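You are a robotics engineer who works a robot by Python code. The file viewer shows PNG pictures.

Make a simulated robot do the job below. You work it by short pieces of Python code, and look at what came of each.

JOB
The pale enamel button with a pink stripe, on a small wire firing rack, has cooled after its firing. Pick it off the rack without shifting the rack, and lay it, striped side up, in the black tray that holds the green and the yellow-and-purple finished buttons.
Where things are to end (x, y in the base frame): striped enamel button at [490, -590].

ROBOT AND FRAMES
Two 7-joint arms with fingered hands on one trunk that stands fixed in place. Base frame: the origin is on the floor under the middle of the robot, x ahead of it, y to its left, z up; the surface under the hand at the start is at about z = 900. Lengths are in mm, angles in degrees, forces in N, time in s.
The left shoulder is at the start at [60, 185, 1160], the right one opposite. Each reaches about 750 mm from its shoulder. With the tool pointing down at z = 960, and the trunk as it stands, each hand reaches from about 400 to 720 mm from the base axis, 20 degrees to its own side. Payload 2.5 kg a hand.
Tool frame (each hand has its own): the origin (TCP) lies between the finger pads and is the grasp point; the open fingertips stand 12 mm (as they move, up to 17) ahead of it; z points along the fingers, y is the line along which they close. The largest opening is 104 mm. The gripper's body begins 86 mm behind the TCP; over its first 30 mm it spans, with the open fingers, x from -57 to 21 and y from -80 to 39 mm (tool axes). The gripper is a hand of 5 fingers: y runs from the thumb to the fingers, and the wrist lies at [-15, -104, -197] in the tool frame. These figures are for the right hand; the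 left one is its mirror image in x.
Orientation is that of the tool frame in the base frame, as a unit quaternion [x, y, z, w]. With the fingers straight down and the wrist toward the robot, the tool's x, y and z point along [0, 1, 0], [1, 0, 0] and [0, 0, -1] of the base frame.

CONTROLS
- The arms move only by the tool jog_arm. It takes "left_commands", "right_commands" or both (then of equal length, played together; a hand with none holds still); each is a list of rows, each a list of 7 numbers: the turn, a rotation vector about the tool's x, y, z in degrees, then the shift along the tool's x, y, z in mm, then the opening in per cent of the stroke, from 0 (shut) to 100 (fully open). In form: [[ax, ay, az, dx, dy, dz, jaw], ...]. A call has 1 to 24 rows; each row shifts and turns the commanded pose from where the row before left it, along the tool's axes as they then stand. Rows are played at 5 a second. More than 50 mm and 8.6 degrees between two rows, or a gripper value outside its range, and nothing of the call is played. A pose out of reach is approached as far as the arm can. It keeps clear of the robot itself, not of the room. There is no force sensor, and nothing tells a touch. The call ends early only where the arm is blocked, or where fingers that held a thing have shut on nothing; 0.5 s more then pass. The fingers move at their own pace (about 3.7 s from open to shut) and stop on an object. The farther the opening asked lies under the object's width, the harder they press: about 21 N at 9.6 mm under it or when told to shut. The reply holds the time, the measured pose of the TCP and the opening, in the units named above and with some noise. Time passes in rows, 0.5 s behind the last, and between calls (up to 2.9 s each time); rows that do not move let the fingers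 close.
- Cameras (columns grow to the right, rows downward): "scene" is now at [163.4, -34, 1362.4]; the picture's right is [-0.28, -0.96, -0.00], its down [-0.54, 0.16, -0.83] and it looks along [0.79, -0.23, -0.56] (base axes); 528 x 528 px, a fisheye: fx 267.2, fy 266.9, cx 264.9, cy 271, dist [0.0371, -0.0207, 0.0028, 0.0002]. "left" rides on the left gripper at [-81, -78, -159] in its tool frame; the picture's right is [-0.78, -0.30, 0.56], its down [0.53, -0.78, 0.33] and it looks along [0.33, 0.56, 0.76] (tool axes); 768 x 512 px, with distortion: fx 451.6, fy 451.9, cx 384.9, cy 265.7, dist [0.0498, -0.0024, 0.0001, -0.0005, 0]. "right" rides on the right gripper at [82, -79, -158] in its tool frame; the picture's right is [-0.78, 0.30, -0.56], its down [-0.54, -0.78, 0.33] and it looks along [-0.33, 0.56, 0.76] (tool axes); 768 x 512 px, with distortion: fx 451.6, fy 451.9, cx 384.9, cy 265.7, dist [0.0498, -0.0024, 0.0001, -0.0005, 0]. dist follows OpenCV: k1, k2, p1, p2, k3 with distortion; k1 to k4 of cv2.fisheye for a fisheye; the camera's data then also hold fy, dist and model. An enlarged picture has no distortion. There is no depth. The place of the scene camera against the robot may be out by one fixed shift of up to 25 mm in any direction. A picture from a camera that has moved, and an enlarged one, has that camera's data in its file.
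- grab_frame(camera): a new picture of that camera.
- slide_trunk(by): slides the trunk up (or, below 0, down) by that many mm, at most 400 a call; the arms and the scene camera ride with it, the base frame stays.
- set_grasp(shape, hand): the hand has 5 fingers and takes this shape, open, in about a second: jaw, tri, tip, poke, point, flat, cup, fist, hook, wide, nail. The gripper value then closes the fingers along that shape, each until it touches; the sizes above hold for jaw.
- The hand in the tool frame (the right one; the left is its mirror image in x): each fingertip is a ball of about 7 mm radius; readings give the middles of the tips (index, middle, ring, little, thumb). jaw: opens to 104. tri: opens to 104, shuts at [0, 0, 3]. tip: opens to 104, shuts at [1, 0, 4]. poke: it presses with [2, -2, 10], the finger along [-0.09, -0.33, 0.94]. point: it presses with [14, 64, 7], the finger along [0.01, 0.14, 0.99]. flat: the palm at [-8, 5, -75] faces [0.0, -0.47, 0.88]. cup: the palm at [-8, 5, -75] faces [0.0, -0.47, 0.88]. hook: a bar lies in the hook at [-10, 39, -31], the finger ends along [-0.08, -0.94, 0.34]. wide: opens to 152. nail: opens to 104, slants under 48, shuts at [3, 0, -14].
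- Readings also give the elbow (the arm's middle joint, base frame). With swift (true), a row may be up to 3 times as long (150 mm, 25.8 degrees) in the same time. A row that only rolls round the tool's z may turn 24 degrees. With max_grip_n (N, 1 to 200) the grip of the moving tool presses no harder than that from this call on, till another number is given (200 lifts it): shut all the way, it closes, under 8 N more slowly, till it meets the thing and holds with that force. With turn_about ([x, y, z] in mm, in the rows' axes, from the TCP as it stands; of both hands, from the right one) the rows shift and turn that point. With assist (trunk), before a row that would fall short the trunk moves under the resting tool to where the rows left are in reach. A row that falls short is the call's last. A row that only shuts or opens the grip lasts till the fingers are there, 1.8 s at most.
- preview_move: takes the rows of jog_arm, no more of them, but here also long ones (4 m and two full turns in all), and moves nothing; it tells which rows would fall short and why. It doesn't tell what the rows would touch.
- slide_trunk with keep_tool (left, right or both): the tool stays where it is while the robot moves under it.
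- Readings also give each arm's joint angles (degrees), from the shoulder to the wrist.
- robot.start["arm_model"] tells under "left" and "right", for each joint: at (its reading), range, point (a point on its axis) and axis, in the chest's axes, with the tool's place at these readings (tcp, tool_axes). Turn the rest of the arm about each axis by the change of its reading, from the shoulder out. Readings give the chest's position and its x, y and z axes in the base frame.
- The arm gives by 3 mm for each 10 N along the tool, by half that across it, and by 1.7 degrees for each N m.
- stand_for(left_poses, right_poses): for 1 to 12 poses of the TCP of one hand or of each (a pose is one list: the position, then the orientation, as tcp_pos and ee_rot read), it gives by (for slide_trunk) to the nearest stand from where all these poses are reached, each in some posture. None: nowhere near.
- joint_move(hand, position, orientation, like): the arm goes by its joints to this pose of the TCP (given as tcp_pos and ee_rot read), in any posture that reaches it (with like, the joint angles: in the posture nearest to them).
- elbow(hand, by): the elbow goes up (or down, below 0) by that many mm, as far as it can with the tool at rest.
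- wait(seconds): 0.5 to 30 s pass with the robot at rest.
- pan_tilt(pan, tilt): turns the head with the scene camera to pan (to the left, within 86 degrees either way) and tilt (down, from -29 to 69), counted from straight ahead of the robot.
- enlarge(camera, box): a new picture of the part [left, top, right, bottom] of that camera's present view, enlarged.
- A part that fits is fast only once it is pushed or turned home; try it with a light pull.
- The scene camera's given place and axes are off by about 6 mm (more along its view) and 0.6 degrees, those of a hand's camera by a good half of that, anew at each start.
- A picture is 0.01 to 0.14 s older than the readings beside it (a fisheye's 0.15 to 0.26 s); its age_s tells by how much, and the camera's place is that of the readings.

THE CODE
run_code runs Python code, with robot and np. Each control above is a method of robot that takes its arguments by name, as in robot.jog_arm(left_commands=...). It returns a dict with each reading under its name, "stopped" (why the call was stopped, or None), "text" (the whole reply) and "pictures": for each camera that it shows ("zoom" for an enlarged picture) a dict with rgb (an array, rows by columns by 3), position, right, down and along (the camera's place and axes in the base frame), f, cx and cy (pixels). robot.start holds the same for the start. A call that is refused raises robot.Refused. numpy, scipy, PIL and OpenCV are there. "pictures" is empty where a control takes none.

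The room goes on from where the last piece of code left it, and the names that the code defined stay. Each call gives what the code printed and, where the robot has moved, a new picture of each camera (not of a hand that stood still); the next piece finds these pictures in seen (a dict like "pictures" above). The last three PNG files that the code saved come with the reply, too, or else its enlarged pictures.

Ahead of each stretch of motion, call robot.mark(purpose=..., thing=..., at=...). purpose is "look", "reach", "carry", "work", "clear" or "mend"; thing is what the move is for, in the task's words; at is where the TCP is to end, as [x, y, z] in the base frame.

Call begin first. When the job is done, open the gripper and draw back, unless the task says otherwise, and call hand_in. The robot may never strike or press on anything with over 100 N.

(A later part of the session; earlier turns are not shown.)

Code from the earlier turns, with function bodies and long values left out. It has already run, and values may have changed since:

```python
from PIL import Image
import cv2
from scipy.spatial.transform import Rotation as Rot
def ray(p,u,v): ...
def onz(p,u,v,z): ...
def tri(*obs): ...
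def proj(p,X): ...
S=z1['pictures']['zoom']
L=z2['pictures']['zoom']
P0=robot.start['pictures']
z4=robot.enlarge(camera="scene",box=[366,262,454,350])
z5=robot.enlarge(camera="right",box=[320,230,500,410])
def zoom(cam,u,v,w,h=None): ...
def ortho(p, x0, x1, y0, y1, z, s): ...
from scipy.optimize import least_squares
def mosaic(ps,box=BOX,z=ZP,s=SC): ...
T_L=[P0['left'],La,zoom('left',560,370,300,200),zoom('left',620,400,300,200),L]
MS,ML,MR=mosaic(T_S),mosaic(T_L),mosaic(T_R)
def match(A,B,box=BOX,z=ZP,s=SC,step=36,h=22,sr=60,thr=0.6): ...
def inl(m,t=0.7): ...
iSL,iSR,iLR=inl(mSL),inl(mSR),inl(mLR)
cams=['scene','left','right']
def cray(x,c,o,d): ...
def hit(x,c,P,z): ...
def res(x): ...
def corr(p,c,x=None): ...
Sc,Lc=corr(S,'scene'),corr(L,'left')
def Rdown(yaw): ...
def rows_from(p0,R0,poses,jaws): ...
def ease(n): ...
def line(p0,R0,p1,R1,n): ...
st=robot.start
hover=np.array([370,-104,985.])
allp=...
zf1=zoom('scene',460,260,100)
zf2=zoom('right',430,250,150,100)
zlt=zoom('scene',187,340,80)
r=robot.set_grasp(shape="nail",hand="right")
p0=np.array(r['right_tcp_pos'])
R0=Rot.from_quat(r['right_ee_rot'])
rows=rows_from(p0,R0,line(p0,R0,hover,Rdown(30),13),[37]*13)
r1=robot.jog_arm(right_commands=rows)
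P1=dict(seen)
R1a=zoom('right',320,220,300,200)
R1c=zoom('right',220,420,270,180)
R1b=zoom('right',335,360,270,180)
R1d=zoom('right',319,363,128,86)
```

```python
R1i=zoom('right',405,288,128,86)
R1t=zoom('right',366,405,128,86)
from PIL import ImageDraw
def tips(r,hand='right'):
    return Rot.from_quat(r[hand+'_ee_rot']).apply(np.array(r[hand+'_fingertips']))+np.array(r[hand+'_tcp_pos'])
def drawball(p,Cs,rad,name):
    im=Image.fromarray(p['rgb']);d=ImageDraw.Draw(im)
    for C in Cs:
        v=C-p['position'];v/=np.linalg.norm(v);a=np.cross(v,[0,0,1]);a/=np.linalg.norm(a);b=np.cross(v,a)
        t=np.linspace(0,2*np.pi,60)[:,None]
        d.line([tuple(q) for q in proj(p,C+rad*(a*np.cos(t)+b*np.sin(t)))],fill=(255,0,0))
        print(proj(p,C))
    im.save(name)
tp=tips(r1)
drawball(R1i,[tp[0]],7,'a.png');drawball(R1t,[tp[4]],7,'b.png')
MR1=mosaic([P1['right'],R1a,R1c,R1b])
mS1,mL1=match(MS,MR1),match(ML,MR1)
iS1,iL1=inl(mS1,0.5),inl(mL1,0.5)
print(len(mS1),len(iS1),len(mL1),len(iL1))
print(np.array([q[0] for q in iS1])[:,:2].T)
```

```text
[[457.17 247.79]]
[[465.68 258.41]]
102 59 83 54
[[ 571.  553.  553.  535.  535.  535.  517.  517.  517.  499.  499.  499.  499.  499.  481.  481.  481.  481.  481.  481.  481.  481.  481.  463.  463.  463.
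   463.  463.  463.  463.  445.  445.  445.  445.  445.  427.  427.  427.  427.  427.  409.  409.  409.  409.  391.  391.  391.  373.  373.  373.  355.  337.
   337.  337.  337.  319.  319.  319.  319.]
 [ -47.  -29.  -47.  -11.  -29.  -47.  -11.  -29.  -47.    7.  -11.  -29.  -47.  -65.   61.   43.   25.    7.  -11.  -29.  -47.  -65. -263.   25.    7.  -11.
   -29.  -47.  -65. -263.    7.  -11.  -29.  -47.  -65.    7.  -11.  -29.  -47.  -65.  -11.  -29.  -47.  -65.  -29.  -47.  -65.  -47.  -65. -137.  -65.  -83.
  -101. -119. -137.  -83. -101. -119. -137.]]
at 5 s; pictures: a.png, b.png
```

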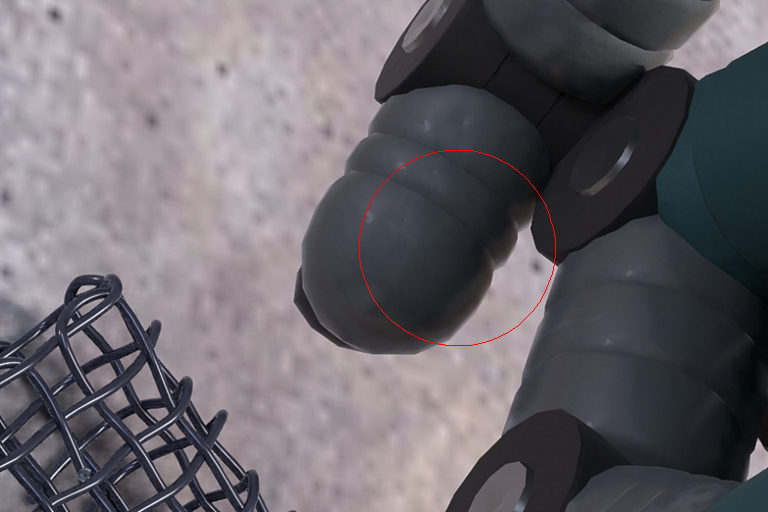

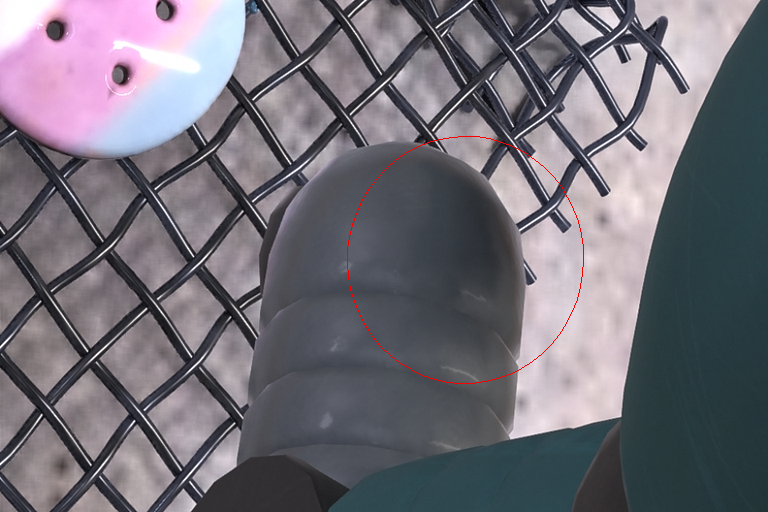

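```python
views={'S0':('scene',P0['scene']),'L0':('left',P0['left']),'R0':('right',P0['right']),'R1':('right',P1['right'])}
vn=list(views)
def cam_corr(p,c,x,extra=None):
    i=cams.index(c)*6
    M=np.stack([p['right'],p['down'],p['along']],1)
    q=dict(p);q['position']=p['position']+M@x[i:i+3]
    M2=M@Rot.from_rotvec(np.radians(x[i+3:i+6])).as_matrix()
    if extra is not None:
        q['position']=q['position']+extra[:3];M2=Rot.from_rotvec(np.radians(extra[3:])).as_matrix()@M2
    q['right'],q['down'],q['along']=M2.T
    return q
def V(p,v,x):
    k=21+6*vn.index(v);return cam_corr(p,views[v][0],x,x[k:k+6])
def hit2(x,v,P):
    p=views[v][1];q=V(p,v,x)
    M=np.stack([p['right'],p['down'],p['along']],1);M2=np.stack([q['right'],q['down'],q['along']],1)
    d=(P-p['position'])@M@M2.T;o=q['position']
    n=np.array([np.radians(x[19]),np.radians(x[20]),1]);c=np.array([370,-102,x[18]])
    return o+d*(((c-o)@n)/(d@n))[:,None]
tp0=tips(st);tl0=tips(st,'left')
known=[(R1i,'R1',tp[0],(398,258),0.4),(R1t,'R1',tp[4],(399,273),0.4),(zf2,'R0',tp0[0],(217,215),0.6),(zf1,'S0',tp0[4],(329,388),1.0),(zf1,'S0',tp0[0],(74,255),1.2),(zlt,'S0',tl0[4],(292,365),1.0)]
pts=[[(S,'S0',(231,212)),(L,'L0',(456,246)),(R1d,'R1',(447,259))],
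     [(S,'S0',(221,225)),(L,'L0',(447,267)),(R1d,'R1',(395,234))],
     [(S,'S0',(244,230)),(L,'L0',(484,267)),(R1d,'R1',(403,324))],
     [(S,'S0',(228,244)),(L,'L0',(466,291)),(R1d,'R1',(339,280))]]
Z4,Z5=z4['pictures']['zoom'],z5['pictures']['zoom']
for a,b in [((107,196),(324,111)),((172,217),(353,197)),((243,239),(383,286)),((244,200),(451,259)),((215,108),(587,168))]:
    pts.append([(Z4,'S0',a),(Z5,'R0',b)])
pts.append([(P0['scene'],'S0',(182,429)),(T_L[2],'L0',(229,471)),(P1['right'],'R1',(135,132))])
pairs=[(iSL,'S0','L0'),(iSR,'S0','R0'),(iLR,'L0','R0'),(iS1,'S0','R1'),(iL1,'L0','R1')]
pairs=[(np.array([q[0] for q in m]),np.array([q[1] for q in m]),a,b) for m,a,b in pairs]
def res2(x,show=False):
    r=[x[:3]/14,x[3:6]/0.5,x[6:9]/3,x[9:12]/0.3,x[12:15]/3,x[15:18]/0.3,x[19:21]/0.1]
    e=x[21:].reshape(-1,6);r+=[e[:,:3].ravel()/0.3,e[:,3:].ravel()/0.1]
    for A,B,a,b in pairs:
        d=(hit2(x,a,A)-hit2(x,b,B))[:,:2];r.append(d.ravel()/0.3)
        if show:print(a,b,d.std())
    for p,v,X,uv,s in known:
        o,d=ray(V(p,v,x),*uv);w=(X-o)-d*((X-o)@d);r.append(w/s)
        if show:print(v,w)
    for ob in pts:
        X,_=tri(*[(V(p,v,x),*uv) for p,v,uv in ob])
        if show:print(X,_)
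        for p,v,uv in ob:
            o,d=ray(V(p,v,x),*uv);r.append(((X-o)-d*((X-o)@d))/0.4)
    return np.concatenate(r)
x0=np.zeros(21+6*len(vn));x0[18]=915
sol=least_squares(res2,x0,loss='soft_l1',f_scale=2);X1=sol.x
sd=np.sqrt(np.diag(np.linalg.inv(sol.jac.T@sol.jac)))
print(X1[:18].reshape(3,6),X1[18:21],X1[21:].reshape(-1,6),sd[:21],sep='\n');_=res2(X1,True)
```

```text
[[-8.51 16.24 11.91  0.15  0.87 -0.24]
 [ 2.77  0.48  5.46  0.29  0.49  0.3 ]
 [ 4.41 -1.43  0.63 -0.17 -0.2  -0.11]]
[910.45  -0.01   0.08]
[[ 0.    0.   -0.01 -0.02  0.   -0.02]
 [ 0.01 -0.   -0.05 -0.03  0.01 -0.05]
 [ 0.08 -0.22 -0.12  0.17  0.04  0.1 ]
 [-0.14  0.14  0.14 -0.12 -0.08 -0.09]]
[0.68 0.75 0.93 0.13 0.13 0.12 0.68 0.74 0.93 0.12 0.14 0.13 0.43 0.48 1.04 0.12 0.11 0.11 1.23 0.08 0.08]
S0 L0 0.107174929048821
S0 R0 0.1474124949783109
L0 R0 0.10165163750066633
S0 R1 0.18101519644806272
L0 R1 0.11737124207658099
R1 [ 0.06 -0.01  0.05]
R1 [-0.22  0.19 -0.18]
R0 [ 0.27 -0.66  0.51]
S0 [-0.23  0.59 -1.29]
S0 [-0.48 -0.4   0.13]
S0 [ 0.18 -0.58  0.07]
[ 378.52 -106.21  930.72] [0.02, 0.03, 0.01]
[ 375.09 -101.68  931.41] [0.08, 0.03, 0.09]
[ 371.54 -108.33  931.1 ] [0.04, 0.06, 0.02]
[ 368.48 -101.95  931.51] [0.03, 0.04, 0.04]
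[ 568.31 -496.56  911.12] [0.06, 0.06]
[ 542.51 -522.18  909.9 ] [0.08, 0.08]
[ 514.68 -546.96  910.86] [0.21, 0.21]
[ 541.66 -572.62  912.47] [0.28, 0.28]
[ 627.36 -631.76  909.77] [0.3, 0.3]
[368.87  54.35 901.57] [0.33, 0.14, 0.19]
at 5 s; pictures: none, as the robot has not moved
```

```python
Sv,Lv,Rv=V(S,'S0',X1),V(L,'L0',X1),V(R1b,'R1',X1)
Rd=V(R1d,'R1',X1)
def hpf(im):
    g=cv2.cvtColor(im,cv2.COLOR_RGB2GRAY).astype(np.float32);return cv2.GaussianBlur(g,(0,0),1.5)-cv2.GaussianBlur(g,(0,0),12)
for box in [(345,357,-125,-95),(360,385,-138,-120),(390,400,-125,-95)]:
    out=[]
    for z in np.arange(916,936,0.5):
        a,b,c=[hpf(ortho(p,*box,z,6)[0]) for p in (Sv,Lv,Rv)]
        out.append((z,np.corrcoef(a.ravel(),b.ravel())[0,1],np.corrcoef(c.ravel(),b.ravel())[0,1]))
    out=np.array(out);print(box,out[out[:,1].argmax()],out[out[:,2].argmax()])
def rim(p,c,rad):
    g=p['rgb'].astype(np.float32).max(2);g=cv2.GaussianBlur(g,(0,0),0.8);out=[]
    for t in np.linspace(0,2*np.pi,90,endpoint=False):
        rr=np.arange(rad*0.85,rad*1.15,0.25);u=c[0]+rr*np.cos(t);v=c[1]+rr*np.sin(t)
        s=cv2.remap(g,u.astype(np.float32)[None],v.astype(np.float32)[None],cv2.INTER_LINEAR)[0]
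        k=np.argmin(np.gradient(s));out.append((u[k],v[k]))
    return np.array(out)
def circ(P):
    s=least_squares(lambda c:np.linalg.norm(P[:,:2]-c[:2],axis=1)-c[2],[*P[:,:2].mean(0),13],loss='soft_l1',f_scale=0.1);return s.x,np.std(s.fun)
rims=[(Sv,rim(S,(225,230),41)),(Lv,rim(L,(456,269),60)),(Rd,rim(R1d,(380,259),147))]
for z in (926,927,928,929,930):
    print(z,[circ(np.array([onz(p,*q,z) for q in e]))[0] for p,e in rims])
ims=[ortho(p,325,430,-150,-75,927,6)[0] for p in (Sv,Lv,Rv)]
Image.fromarray(np.hstack(ims)).save('a.png')
```

```text
(345, 357, -125, -95) [927.5    0.75   0.77] [927.5    0.75   0.77]
(360, 385, -138, -120) [927.5    0.85   0.59] [927.     0.81   0.6 ]
(390, 400, -125, -95) [927.5    0.79   0.76] [927.5    0.79   0.76]
926 [array([ 376.12, -103.4 ,   13.18]), array([ 375.21, -102.97,   13.32]), array([ 376.04, -103.17,   13.45])]
927 [array([ 375.62, -103.21,   13.15]), array([ 375.03, -102.91,   13.28]), array([ 375.53, -103.03,   13.39])]
928 [array([ 375.11, -103.03,   13.11]), array([ 374.84, -102.86,   13.25]), array([ 375.02, -102.9 ,   13.33])]
929 [array([ 374.61, -102.84,   13.08]), array([ 374.66, -102.81,   13.21]), array([ 374.5 , -102.76,   13.26])]
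930 [array([ 374.11, -102.66,   13.05]), array([ 374.47, -102.76,   13.18]), array([ 373.99, -102.63,   13.2 ])]
at 5 s; pictures: a.png
```

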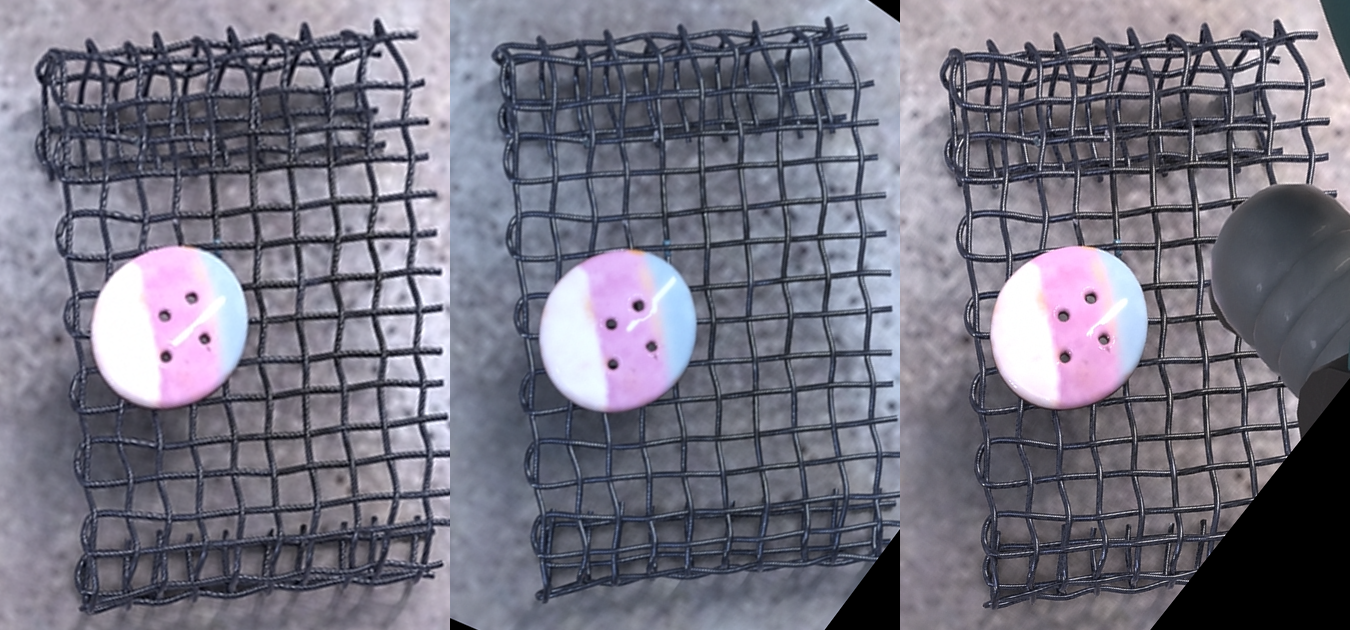

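```python
BTN=np.array([374.6,-102.8])
def cur(r): return np.array(r['right_tcp_pos']),Rot.from_quat(r['right_ee_rot'])
def brief(r):
    print({k:r[k] for k in ('t','stopped','right_tcp_pos','right_ee_rot','right_opening','right_joint angles','right_elbow','chest position')},r['right_fingertips'][0],r['right_fingertips'][4])
Rg=Rdown(14)
tgt=np.r_[BTN,928.0]-Rg.apply([1.8,0,0])
p,R=cur(r1)
rows=rows_from(p,R,line(p,R,tgt,Rg,7),[33]*7)
pv=robot.preview_move(right_commands=rows);print(pv['text'])
if pv['text'].startswith('every row'):
    robot.mark(purpose="reach",thing="striped enamel button",at=[float(v) for v in tgt])
    r2=robot.jog_arm(right_commands=rows);brief(r2)
    R2b=zoom('right',380,345,270,180)
    R2d=zoom('right',380,345,160,107)
```

```text
every row is in reach
right fingertips at the last pose, as now bent (base frame): [[401.0, -97.0, 941.0], [374.0, -114.0, 974.0], [374.0, -130.0, 982.0], [376.0, -141.0, 989.0], [348.0, -110.0, 942.0]]
{'t': 6.4, 'stopped': None, 'right_tcp_pos': [375.5, -103.4, 927.1], 'right_ee_rot': [0.615, 0.789, -0.002, -0.001], 'right_opening': 33.7, 'right_joint angles': [44.1, 45.9, -49.9, 139.1, 38.7, -95.5, 55.1], 'right_elbow': [207.4, -368.7, 1027.7], 'chest position': [3.8, -0.3, 1160.2]} [2.0, 23.7, -14.0] [2.3, -24.8, -14.8]
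at 6 s; pictures: scene, right, 036_zoom.png, 037_zoom.png
```

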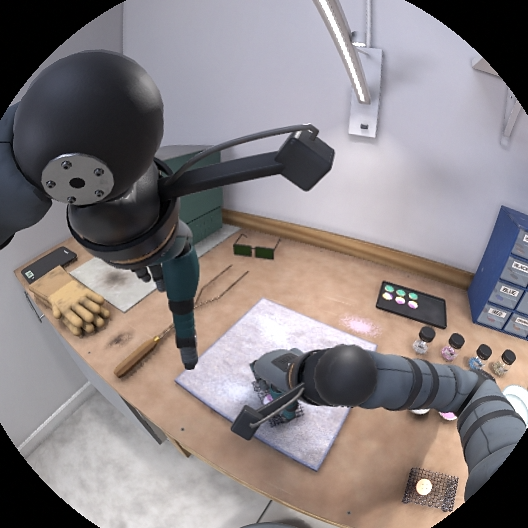

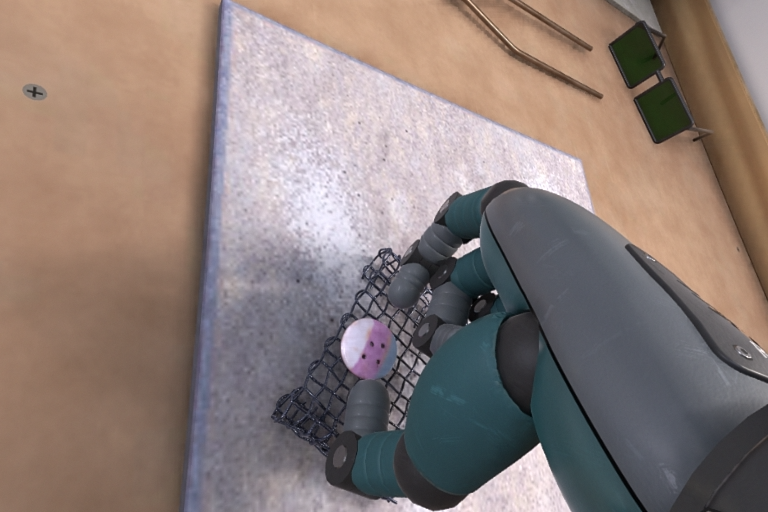

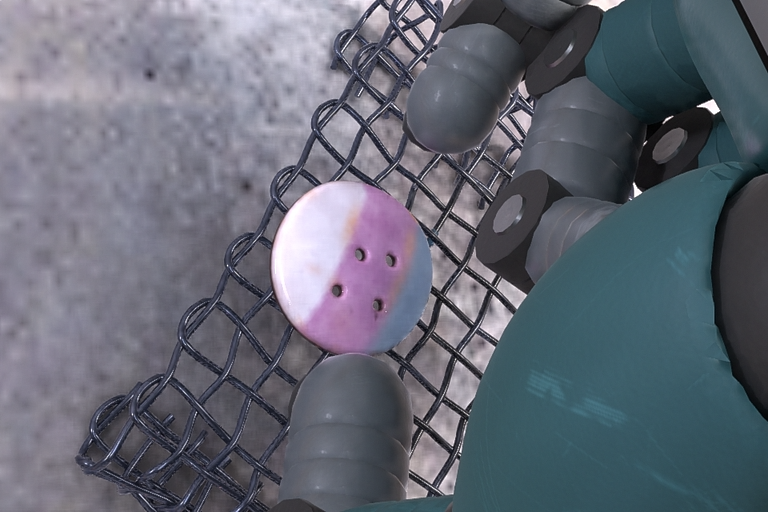

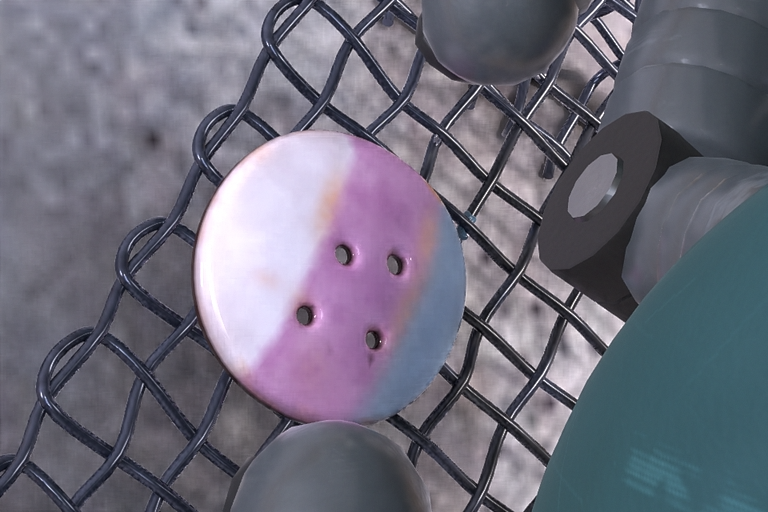

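```python
P2=dict(seen)
mounts=[]
for r in (st,r1,r2):
    if 'right' in r['pictures']:
        q=r['pictures']['right'];p,R=cur(r)
        M=np.stack([q['right'],q['down'],q['along']],1)
        mounts.append((R.inv().apply(q['position']-p),R.inv()*Rot.from_matrix(M)))
        print(q['position'],mounts[-1][0],mounts[-1][1].as_rotvec(degrees=True))
print([q['position'] for q in (P1['right'],R1a,R1b,R1c,R1d,R1i,R1t)])
print([q['position'] for q in (P2['right'],R2b,R2d)])
g=robot.grab_frame(camera='right');print(g['text'],g.keys(),g['pictures']['right']['position'])
print(robot.preview_move(right_commands=[[0,0,0,0,0,0,33]])['text'])
```

```text
[ 281.4 -317.2 1305.4] [  81.02  -78.77 -156.45] [-38.65  38.54 143.5 ]
[array([ 261.3,  -72.9, 1140.7]), array([ 261.3,  -72.9, 1140.7]), array([ 261.3,  -72.9, 1140.7]), array([ 261.3,  -72.9, 1140.7]), array([ 261.3,  -72.9, 1140.7]), array([ 261.3,  -72.9, 1140.7]), array([ 261.3,  -72.9, 1140.7])]
[array([ 280.1,  -43.7, 1084.6]), array([ 280.1,  -43.7, 1084.6]), array([ 280.1,  -43.7, 1084.6])]
taken dict_keys(['stopped', 'text', 'taken', 'pictures']) [ 280.1  -43.7 1084.6]
every row is in reach
right fingertips at the last pose, as now bent (base frame): [[398.0, -97.0, 941.0], [373.0, -114.0, 974.0], [374.0, -130.0, 982.0], [376.0, -142.0, 988.0], [350.0, -109.0, 942.0]]
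at 6 s; pictures: scene
```

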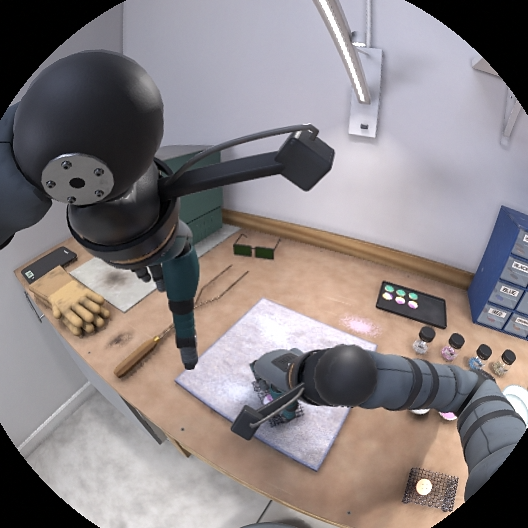

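```python
for r,q in ((st,P0['right']),(r1,P1['right']),(r2,P2['right'])):
    p,R=cur(r);M=np.stack([q['right'],q['down'],q['along']],1)
    print(R.inv().apply(q['position']-p),(R.inv()*Rot.from_matrix(M)).as_rotvec(degrees=True),'tcp in cam',(p-q['position'])@M)
R2a=zoom('right',350,160,330,220);R2c=zoom('right',250,400,270,180);R2e=zoom('right',500,130,270,180)
MR2=mosaic([P2['right'],R2e,R2a,R2c,R2b])
iS2,iL2,i12=inl(match(MS,MR2),0.5),inl(match(ML,MR2),0.5),inl(match(MR1,MR2),0.4)
print(len(iS2),len(iL2),len(i12))
views['R2']=('right',P2['right']);vn=list(views)
pairs=pairs[:5]+[(np.array([q[0] for q in m]),np.array([q[1] for q in m]),a,b) for m,a,b in [(iS2,'S0','R2'),(iL2,'L0','R2'),(i12,'R1','R2')]]
for ob,uv in zip(pts,[(396,264),(344,254),(374,340),(305,315)]): ob.append((R2d,'R2',uv))
pts[-1].append((P2['right'],'R2',(35,92)))
tp2=tips(r2)
known=known[:6]+[(R2b,'R2',tp2[0],(452,108),0.5),(R2b,'R2',tp2[4],(353,415),0.5)]
def res3(x,show=False):
    r=res2(x,show);n=len(vn);r[20:20+3*n]*=0.3/0.6;r[20+3*n:20+6*n]*=0.1/0.15;return r
sol=least_squares(res3,np.r_[X1,np.zeros(6)],loss='soft_l1',f_scale=2);X2=sol.x
print(X2[:18].reshape(3,6),X2[18:21],X2[21:].reshape(-1,6),sep='\n');_=res2(X2,True)
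Sv,Lv,Rv,Rw=V(S,'S0',X2),V(L,'L0',X2),V(R1b,'R1',X2),V(R2b,'R2',X2)
for box in [(345,359,-100,-86),(390,400,-112,-86)]:
    out=[]
    for z in np.arange(920,936,0.25):
        a,b,c=[hpf(ortho(p,*box,z,6)[0]) for p in (Rw,Lv,Rv)]
        out.append((z,np.corrcoef(a.ravel(),b.ravel())[0,1],np.corrcoef(c.ravel(),a.ravel())[0,1]))
    out=np.array(out);print(box,out[out[:,1].argmax()],out[out[:,2].argmax()])
rims=[(Lv,rims[1][1]),(V(R1d,'R1',X2),rims[2][1]),(V(R2d,'R2',X2),rim(R2d,(330,277),141))]
for z in (927,928,929,930):
    print(z,[circ(np.array([onz(p,*q,z) for q in e]))[0] for p,e in rims])
print(tp2[[0,4]],tp2[[0,4]].mean(0))
drawball(Rw,tp2[[0,4]],7,'a.png')
```

```text
[  81.02  -78.77 -156.45] [-38.65  38.54 143.5 ] tcp in cam [ -1.1   34.36 189.91]
[  80.66  -77.76 -155.46] [-38.57  38.62 143.57] tcp in cam [ -0.95  34.77 188.46]
[  81.04  -78.63 -157.23] [-38.72  38.37 143.6 ] tcp in cam [ -1.58  34.23 190.52]
80 73 51
[[-7.86 15.92 11.51  0.12  0.7  -0.17]
 [ 2.9  -0.06  5.21  0.2   0.32  0.28]
 [ 4.48 -0.92  1.51 -0.04 -0.2  -0.07]]
[909.15  -0.04   0.  ]
[[ 0.01  0.01 -0.03 -0.04  0.   -0.03]
 [ 0.06 -0.03 -0.18 -0.03  0.02 -0.1 ]
 [ 0.26 -0.87 -0.12  0.25  0.09  0.13]
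 [-0.44  0.55  0.5  -0.1  -0.03 -0.06]
 [-0.03 -0.06 -0.3  -0.05 -0.09 -0.04]]
S0 L0 0.10509432364876727
S0 R0 0.1499584807826247
L0 R0 0.10149727479964094
S0 R1 0.1810441215950517
L0 R1 0.11477198365914579
S0 R2 0.1295331382537147
L0 R2 0.09939309505210225
R1 R2 0.0835349468480292
R1 [ 0.13 -0.45  0.16]
R1 [-0.24 -0.26 -0.06]
R0 [ 0.41 -0.35  0.49]
S0 [-0.44  0.35 -0.98]
S0 [-0.7  -0.72  0.44]
S0 [ 0.1  -0.77 -0.01]
R2 [ 0.19  0.66 -0.08]
R2 [-0.15  0.94 -0.47]
[ 379.18 -105.81  929.47] [0.03, 0.09, 0.03, 0.14]
[ 375.82 -101.25  930.  ] [0.05, 0.03, 0.1, 0.05]
[ 372.25 -107.96  929.61] [0.09, 0.09, 0.05, 0.15]
[ 369.26 -101.55  929.78] [0.15, 0.07, 0.07, 0.17]
[ 569.92 -496.86  909.31] [0.07, 0.07]
[ 544.03 -522.53  908.07] [0.08, 0.08]
[ 516.12 -547.35  909.04] [0.21, 0.21]
[ 543.19 -573.03  910.6 ] [0.27, 0.27]
[ 629.25 -632.27  907.71] [0.32, 0.32]
[369.42  55.53 900.18] [0.4, 0.15, 0.12, 0.17]
(345, 359, -100, -86) [926.     0.62   0.74] [925.75   0.6    0.74]
(390, 400, -112, -86) [925.75   0.7    0.82] [926.     0.7    0.82]
927 [array([ 375.47, -102.4 ,   13.29]), array([ 375.55, -102.42,   13.36]), array([ 375.62, -102.87,   13.62])]
928 [array([ 375.29, -102.35,   13.25]), array([ 375.04, -102.29,   13.3 ]), array([ 375.04, -102.51,   13.53])]
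929 [array([ 375.1 , -102.3 ,   13.22]), array([ 374.53, -102.16,   13.24]), array([ 374.47, -102.16,   13.45])]
930 [array([ 374.92, -102.25,   13.18]), array([ 374.01, -102.02,   13.17]), array([ 373.89, -101.8 ,   13.36])]
[[ 398.05  -95.65  940.99]
 [ 350.95 -107.2   942.01]] [ 374.5  -101.42  941.5 ]
[[449.45 104.31]]
[[345.56 411.65]]
at 6 s; pictures: a.png
```

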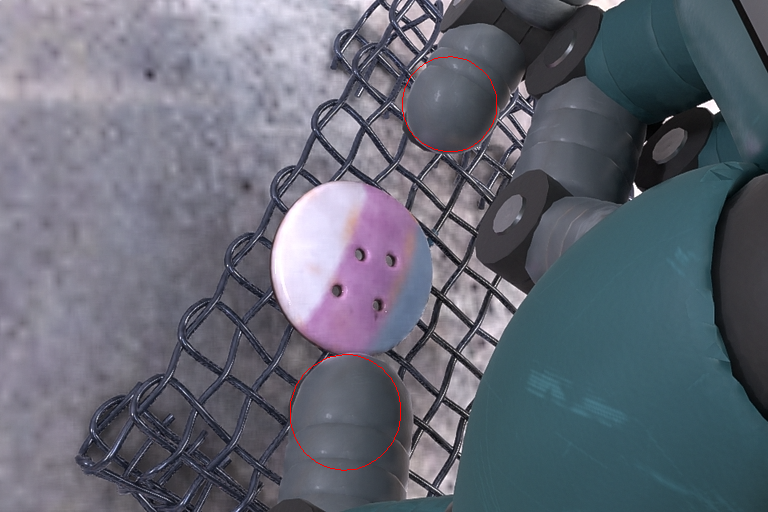

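```python
p,R=cur(r2)
tgt=p+[0.6,-0.5,-7.2]
robot.mark(purpose="reach",thing="striped enamel button",at=[float(v) for v in tgt])
rows=rows_from(p,R,[(p+(tgt-p)*s,R) for s in (0.45,0.8,1.0)],[33]*3)
r3=robot.jog_arm(right_commands=rows);brief(r3)
R3b=zoom('right',380,345,270,180)
R3d=zoom('right',380,345,160,107)
print(R3b['position'],R3b['position']-R2b['position'])
```

```text
{'t': 7.4, 'stopped': None, 'right_tcp_pos': [376.4, -105.0, 919.3], 'right_ee_rot': [0.614, 0.789, -0.002, 0.001], 'right_opening': 33.8, 'right_joint angles': [42.8, 46.5, -50.3, 138.7, 37.3, -93.7, 54.8], 'right_elbow': [205.7, -367.9, 1023.3], 'chest position': [3.5, -0.2, 1160.2]} [2.0, 23.7, -14.0] [2.3, -24.8, -14.8]
[ 279.6  -45.  1076.2] [-0.5 -1.3 -8.4]
at 7 s; pictures: scene, right, 046_zoom.png, 047_zoom.png
```

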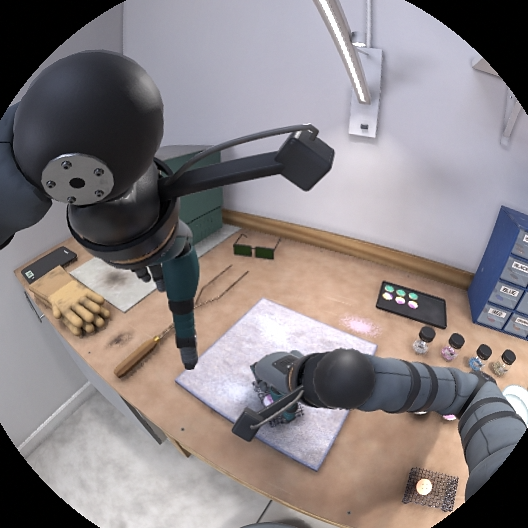

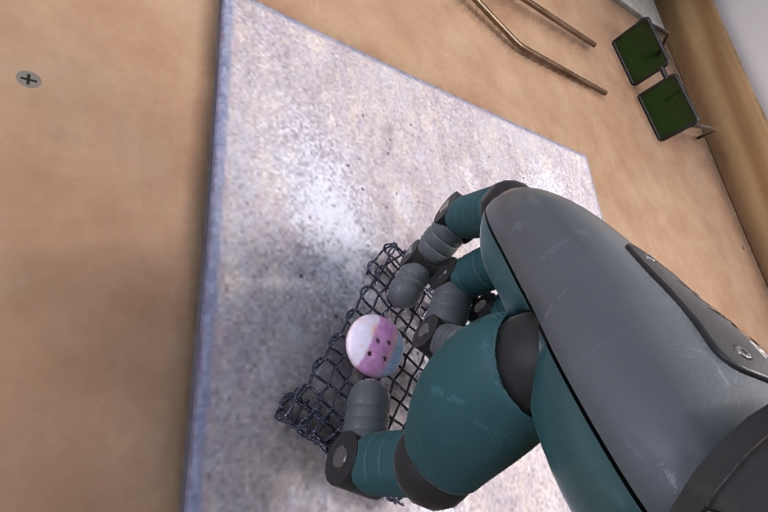

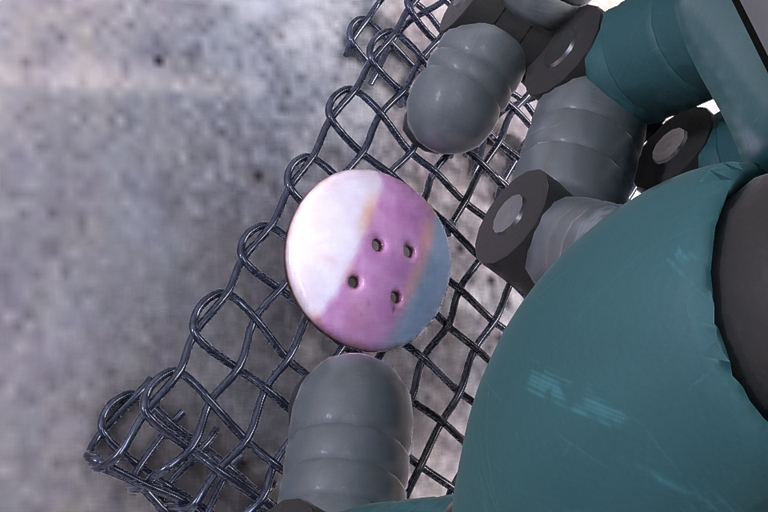

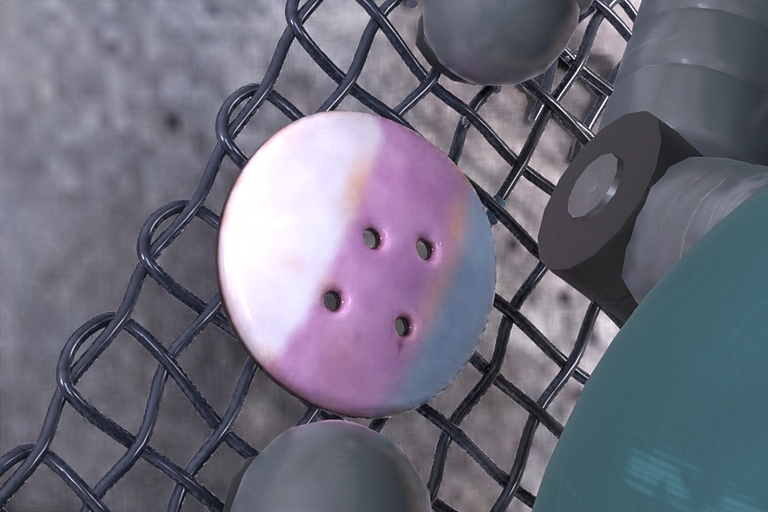

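```python
P3=dict(seen)
def shots():
    return [robot.grab_frame(camera='right')['pictures']['right'],zoom('right',500,130,270,180),zoom('right',350,160,330,220),zoom('right',250,400,270,180),zoom('right',380,345,270,180)]
B2=(270,680,-220,80)
REF=mosaic([V(p,'R2',X2) for p in [P2['right'],R2e,R2a,R2c,R2b]],B2,X2[18],3)
TCPC=np.array([-1.2,34.45,189.6])
def vispose(sh):
    ps=[cam_corr(p,'right',X2) for p in sh]
    m=inl(match(REF,mosaic(ps,B2,X2[18],3),B2,X2[18],3,step=30,h=25,sr=15),0.25)
    A=np.array([q[0] for q in m]);B=np.array([q[1] for q in m]);o=ps[0]['position']
    def f(e):
        d=Rot.from_rotvec(np.radians(e[3:])).apply(B-o);d/=np.linalg.norm(d,axis=1)[:,None];w=A-o-e[:3];w/=np.linalg.norm(w,axis=1)[:,None];return (d-w).ravel()*1000
    s=least_squares(f,np.zeros(6),loss='soft_l1',f_scale=0.3);e=s.x
    q=cam_corr(sh[0],'right',X2,e)
    return e,q,len(m),s.fun.std()
def tcp_of(q):
    M=np.stack([q['right'],q['down'],q['along']],1)
    return q['position']+M@(Rot.from_rotvec(np.radians(X2[15:18])).inv().apply(TCPC-X2[12:15]))
sh3=shots();e3,q3,n,sg=vispose(sh3)
print(e3,n,sg,tcp_of(q3),tcp_of(V(P2['right'],'R2',X2)))
Rx=cam_corr(R3d,'right',X2,e3)
print([onz(Rx,*uv,z) for uv,z in zip([(425,249),(372,238),(404,327),(333,301)],(929.47,930,929.61,929.78))])
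Image.fromarray(np.hstack([ortho(p,325,430,-150,-75,926,6)[0] for p in (Rv,Rw,cam_corr(R3b,'right',X2,e3))])).save('a.png')
```

```text
[ 0.85 -0.11  1.    0.09 -0.1  -0.08] 309 0.19625830712187056 [ 376.16 -105.    921.02] [ 375.16 -103.92  927.84]
[array([ 378.92, -105.82,  929.47]), array([ 375.69, -101.14,  930.  ]), array([ 372.02, -107.96,  929.61]), array([ 369.  , -101.47,  929.78])]
at 7 s; pictures: a.png
```

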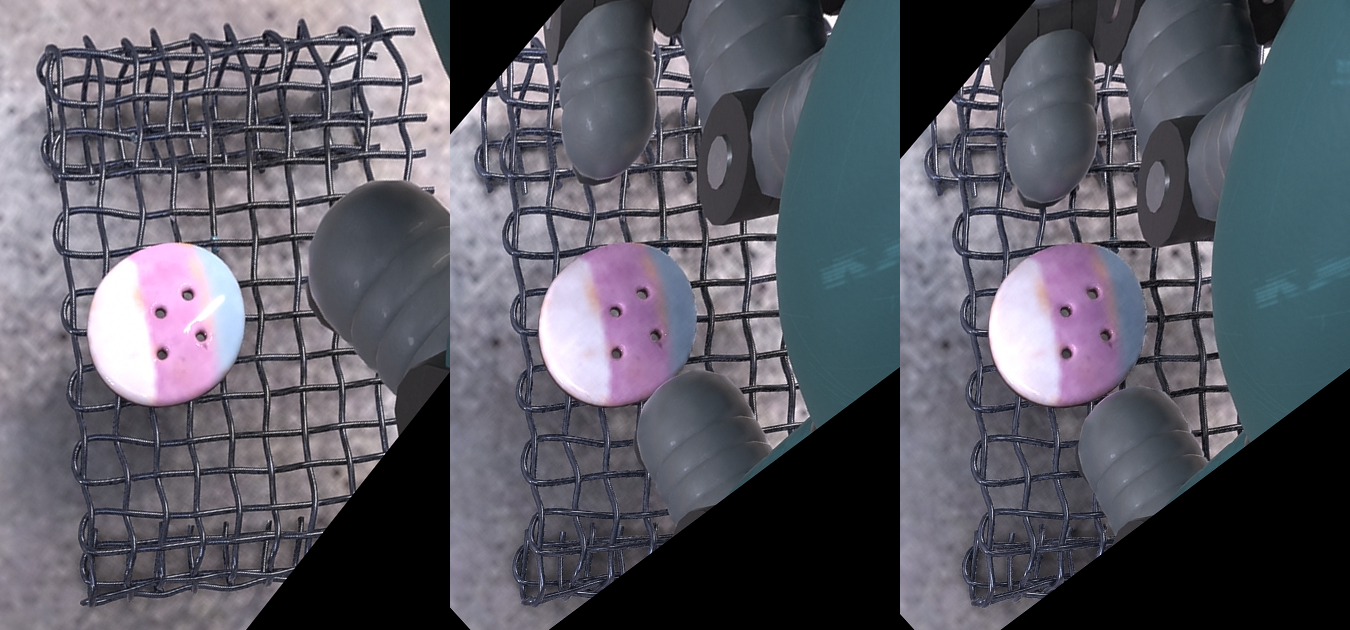

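```python
robot.mark(purpose="reach",thing="striped enamel button",at=[376.2,-105,918.5])
r4=robot.jog_arm(right_commands=[[0,0,0,0,0,1.3,33]],max_grip_n=5);brief(r4)
sh4=shots();e4,q4,n,sg=vispose(sh4)
print(e4,n,sg,tcp_of(q4),tcp_of(q4)-tcp_of(q3),q4['position']-q3['position'])
d=cv2.absdiff(sh4[-1]['rgb'],sh3[-1]['rgb'])
Image.fromarray(np.vstack([sh4[-1]['rgb'],np.clip(d.astype(int)*3,0,255).astype(np.uint8)])).save('a.png')
```

```text
{'t': 8.1, 'stopped': None, 'right_tcp_pos': [376.3, -105.0, 918.9], 'right_ee_rot': [0.614, 0.789, -0.002, 0.001], 'right_opening': 34.4, 'right_joint angles': [42.7, 46.6, -50.4, 138.7, 37.3, -93.6, 54.7], 'right_elbow': [199.7, -369.7, 1021.4], 'chest position': [3.2, -1.1, 1160.2]} [2.0, 23.7, -14.0] [2.3, -24.8, -14.8]
[ 0.9   0.03  0.97  0.07 -0.08 -0.08] 298 0.14752707732365933 [ 376.04 -105.    920.6 ] [-0.12 -0.01 -0.42] [-0.15 -0.06 -0.42]
at 8 s; pictures: scene, a.png
```

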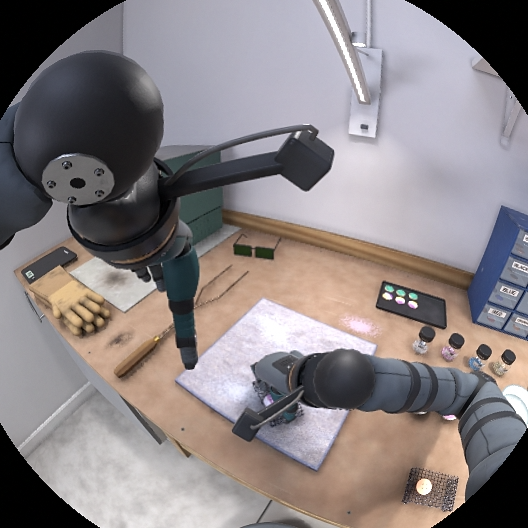

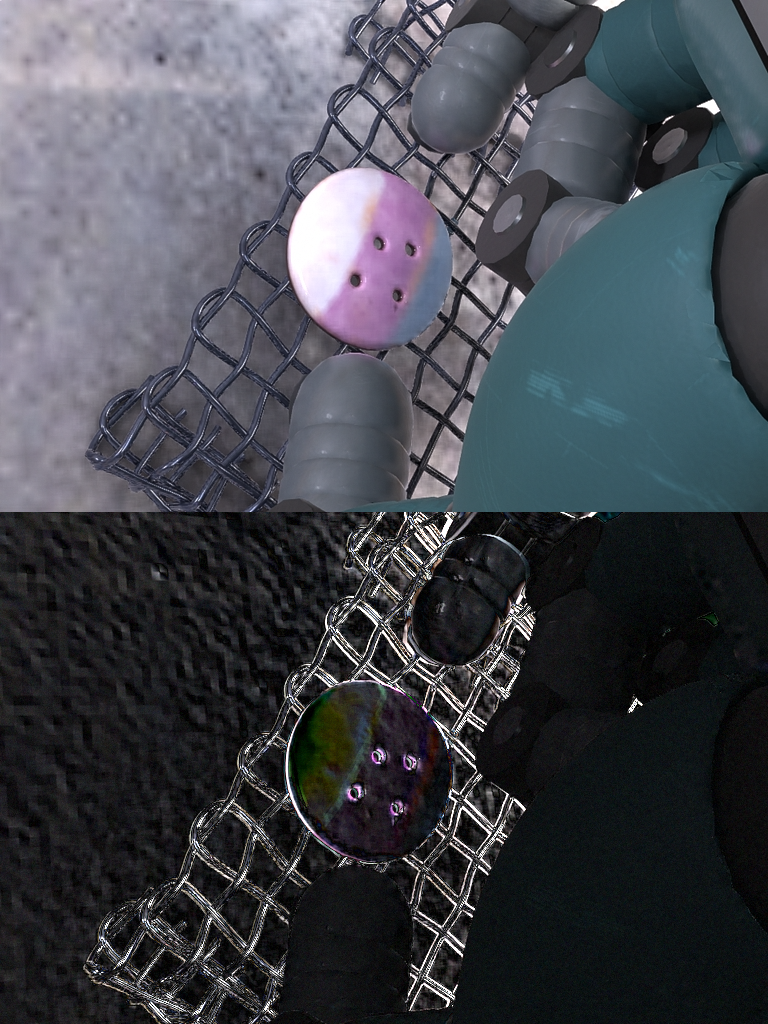

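```python
robot.mark(purpose="reach",thing="striped enamel button",at=[376.2,-105,918.9])
r5=robot.jog_arm(right_commands=[[0,0,0,0,0,0,0]],max_grip_n=5);brief(r5)
sh5=shots();e5,q5,n,sg=vispose(sh5)
print(e5,n,sg,tcp_of(q5),tcp_of(q5)-tcp_of(q4))
Image.fromarray(sh5[-1]['rgb']).save('a.png')
R5d=zoom('right',380,345,160,107);Image.fromarray(R5d['rgb']).save('b.png')
Image.fromarray(np.hstack([ortho(p,325,430,-150,-75,926,6)[0] for p in (Rw,cam_corr(sh5[-1],'right',X2,e5))])).save('c.png')
```

```text
{'t': 9.6, 'stopped': None, 'right_tcp_pos': [376.9, -105.5, 919.2], 'right_ee_rot': [0.615, 0.788, 0.0, 0.001], 'right_opening': 20.8, 'right_joint angles': [42.6, 46.8, -50.2, 138.7, 37.2, -93.3, 54.7], 'right_elbow': [200.7, -368.7, 1024.1], 'chest position': [3.3, -1.4, 1160.2]} [2.9, 17.3, -13.9] [3.2, -19.5, -14.5]
[-0.3   0.24 -0.81 -0.06 -0.13 -0.01] 269 0.10293888867681987 [ 376.69 -105.49  920.9 ] [ 0.65 -0.48  0.29]
at 10 s; pictures: scene, right, a.png, b.png, c.png
```

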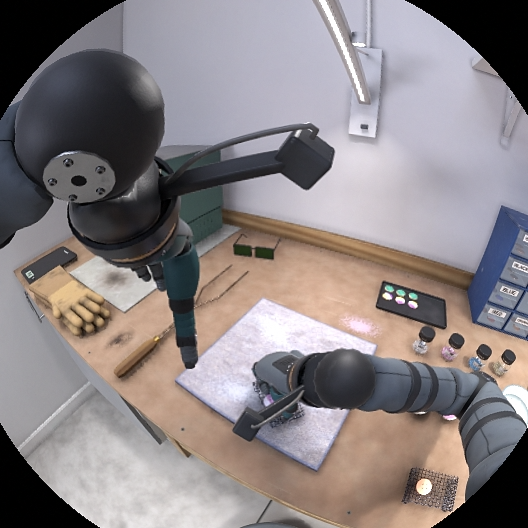

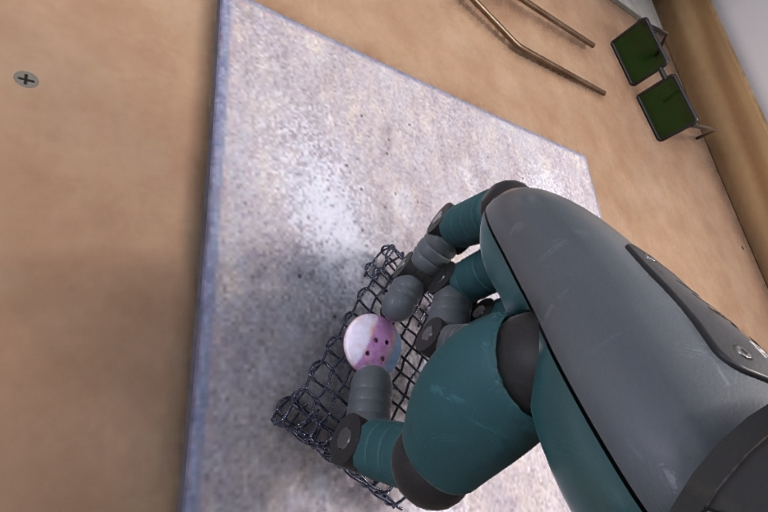

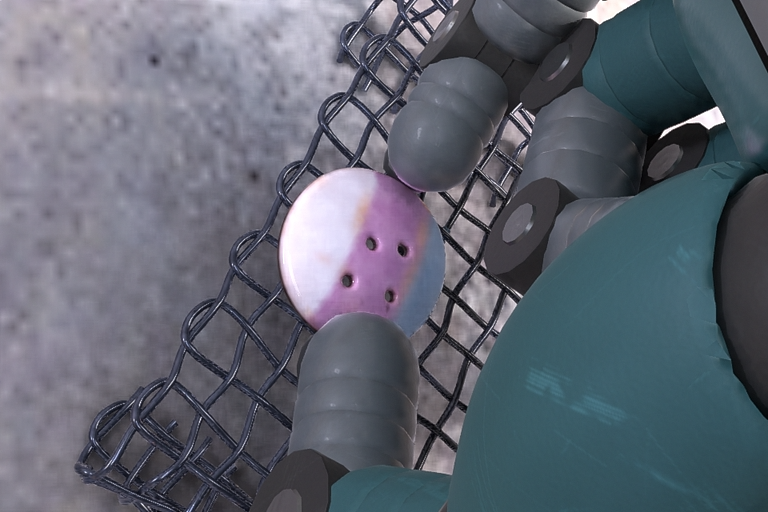

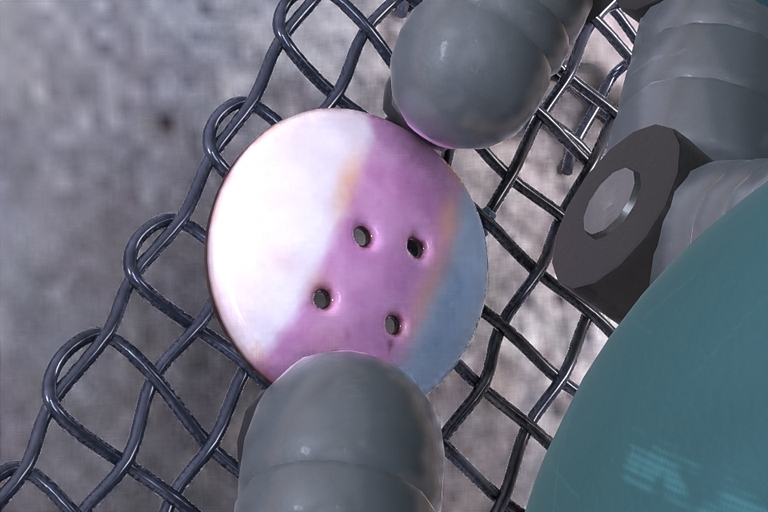

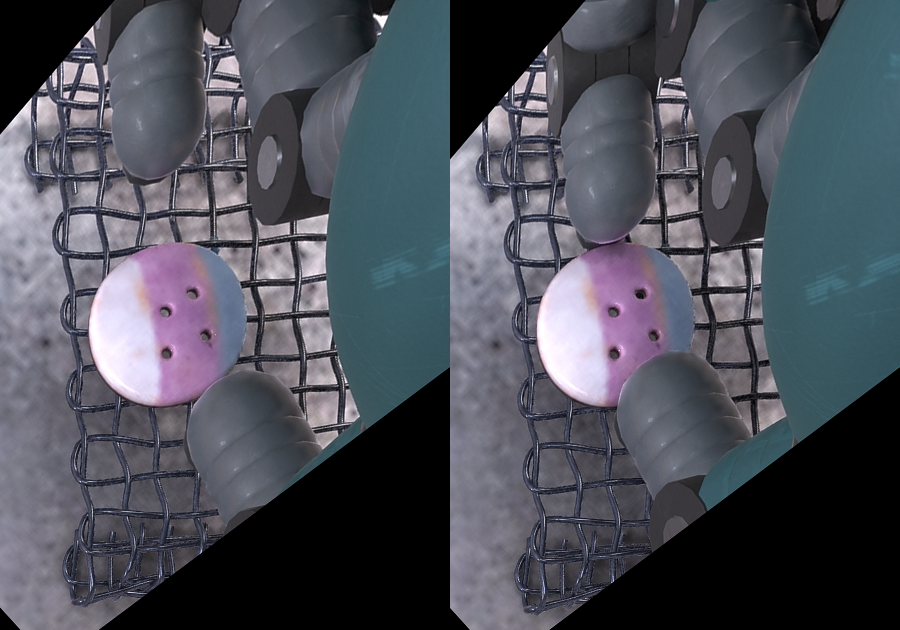

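```python
R6d=zoom('right',380,345,160,107)
print(robot.preview_move(right_commands=[[0,0,0,0,0,0,0]])['text'])
print(tips(r5)[[0,4]])
drawball(cam_corr(R6d,'right',X2),tips(r5)[[0,4]],7,'a.png')
R6e=zoom('right',395,318,128,86);Image.fromarray(R6e['rgb']).save('b.png')
```

```text
every row is in reach
right fingertips at the last pose, as now bent (base frame): [[391.0, -98.0, 932.0], [374.0, -114.0, 969.0], [375.0, -131.0, 977.0], [377.0, -142.0, 984.0], [356.0, -107.0, 933.0]]
[[ 392.96  -98.47  933.12]
 [ 357.18 -107.11  933.67]]
[[457.65  65.6 ]]
[[321.9 455.8]]
at 10 s; pictures: scene, a.png, b.png
```

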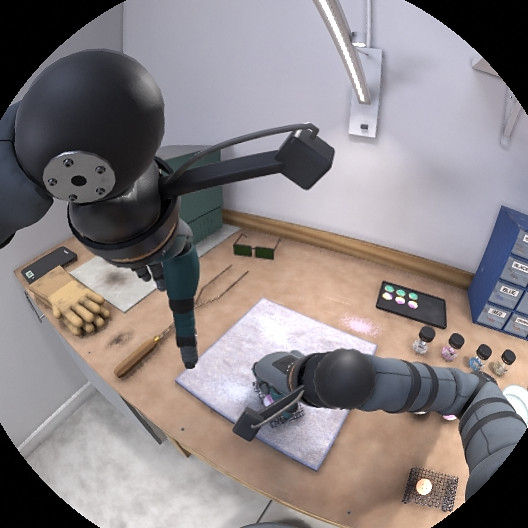

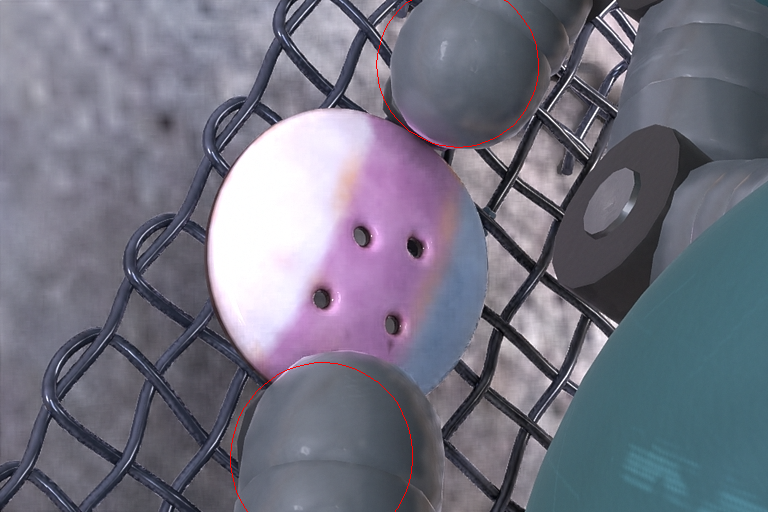

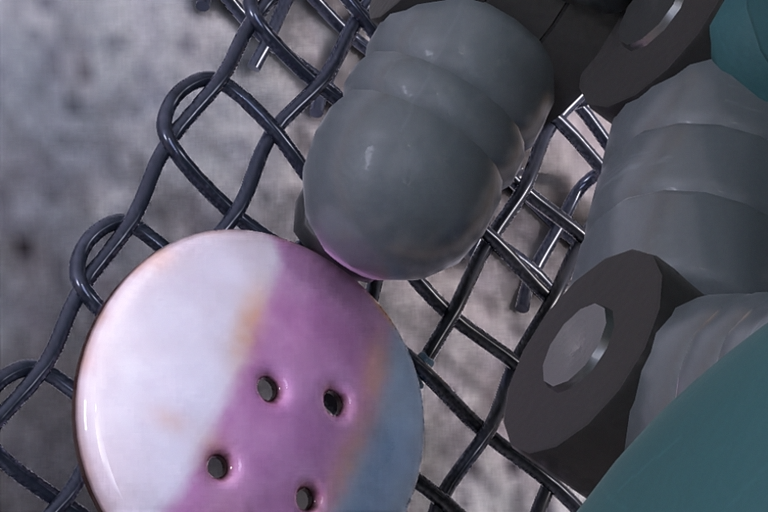

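```python
robot.mark(purpose="carry",thing="striped enamel button",at=[376.5,-105,946])
r6=robot.jog_arm(right_commands=[[0,0,0,0,0,-d,0] for d in (5,8,8,7)]);brief(r6)
sh6=shots();e6,q6,n,sg=vispose(sh6)
print(e6,n,sg,tcp_of(q6))
Image.fromarray(sh6[-1]['rgb']).save('a.png')
R6d=zoom('right',380,345,160,107);Image.fromarray(R6d['rgb']).save('b.png')
Image.fromarray(np.hstack([ortho(p,325,430,-150,-75,926,6)[0] for p in (Rv,cam_corr(sh6[-1],'right',X2,e6))])).save('c.png')
```

```text
{'t': 10.8, 'stopped': None, 'right_tcp_pos': [374.7, -105.0, 947.3], 'right_ee_rot': [0.614, 0.789, 0.0, 0.001], 'right_opening': 19.8, 'right_joint angles': [47.0, 45.4, -47.4, 139.9, 42.9, -98.5, 55.2], 'right_elbow': [213.9, -365.5, 1034.8], 'chest position': [4.2, -1.0, 1159.9]} [2.9, 17.2, -12.9] [3.2, -19.5, -14.5]
[ 0.27 -0.12 -0.65 -0.05 -0.03  0.04] 244 0.10076013739596318 [ 375.43 -105.05  947.81]
at 11 s; pictures: scene, right, a.png, b.png, c.png
```

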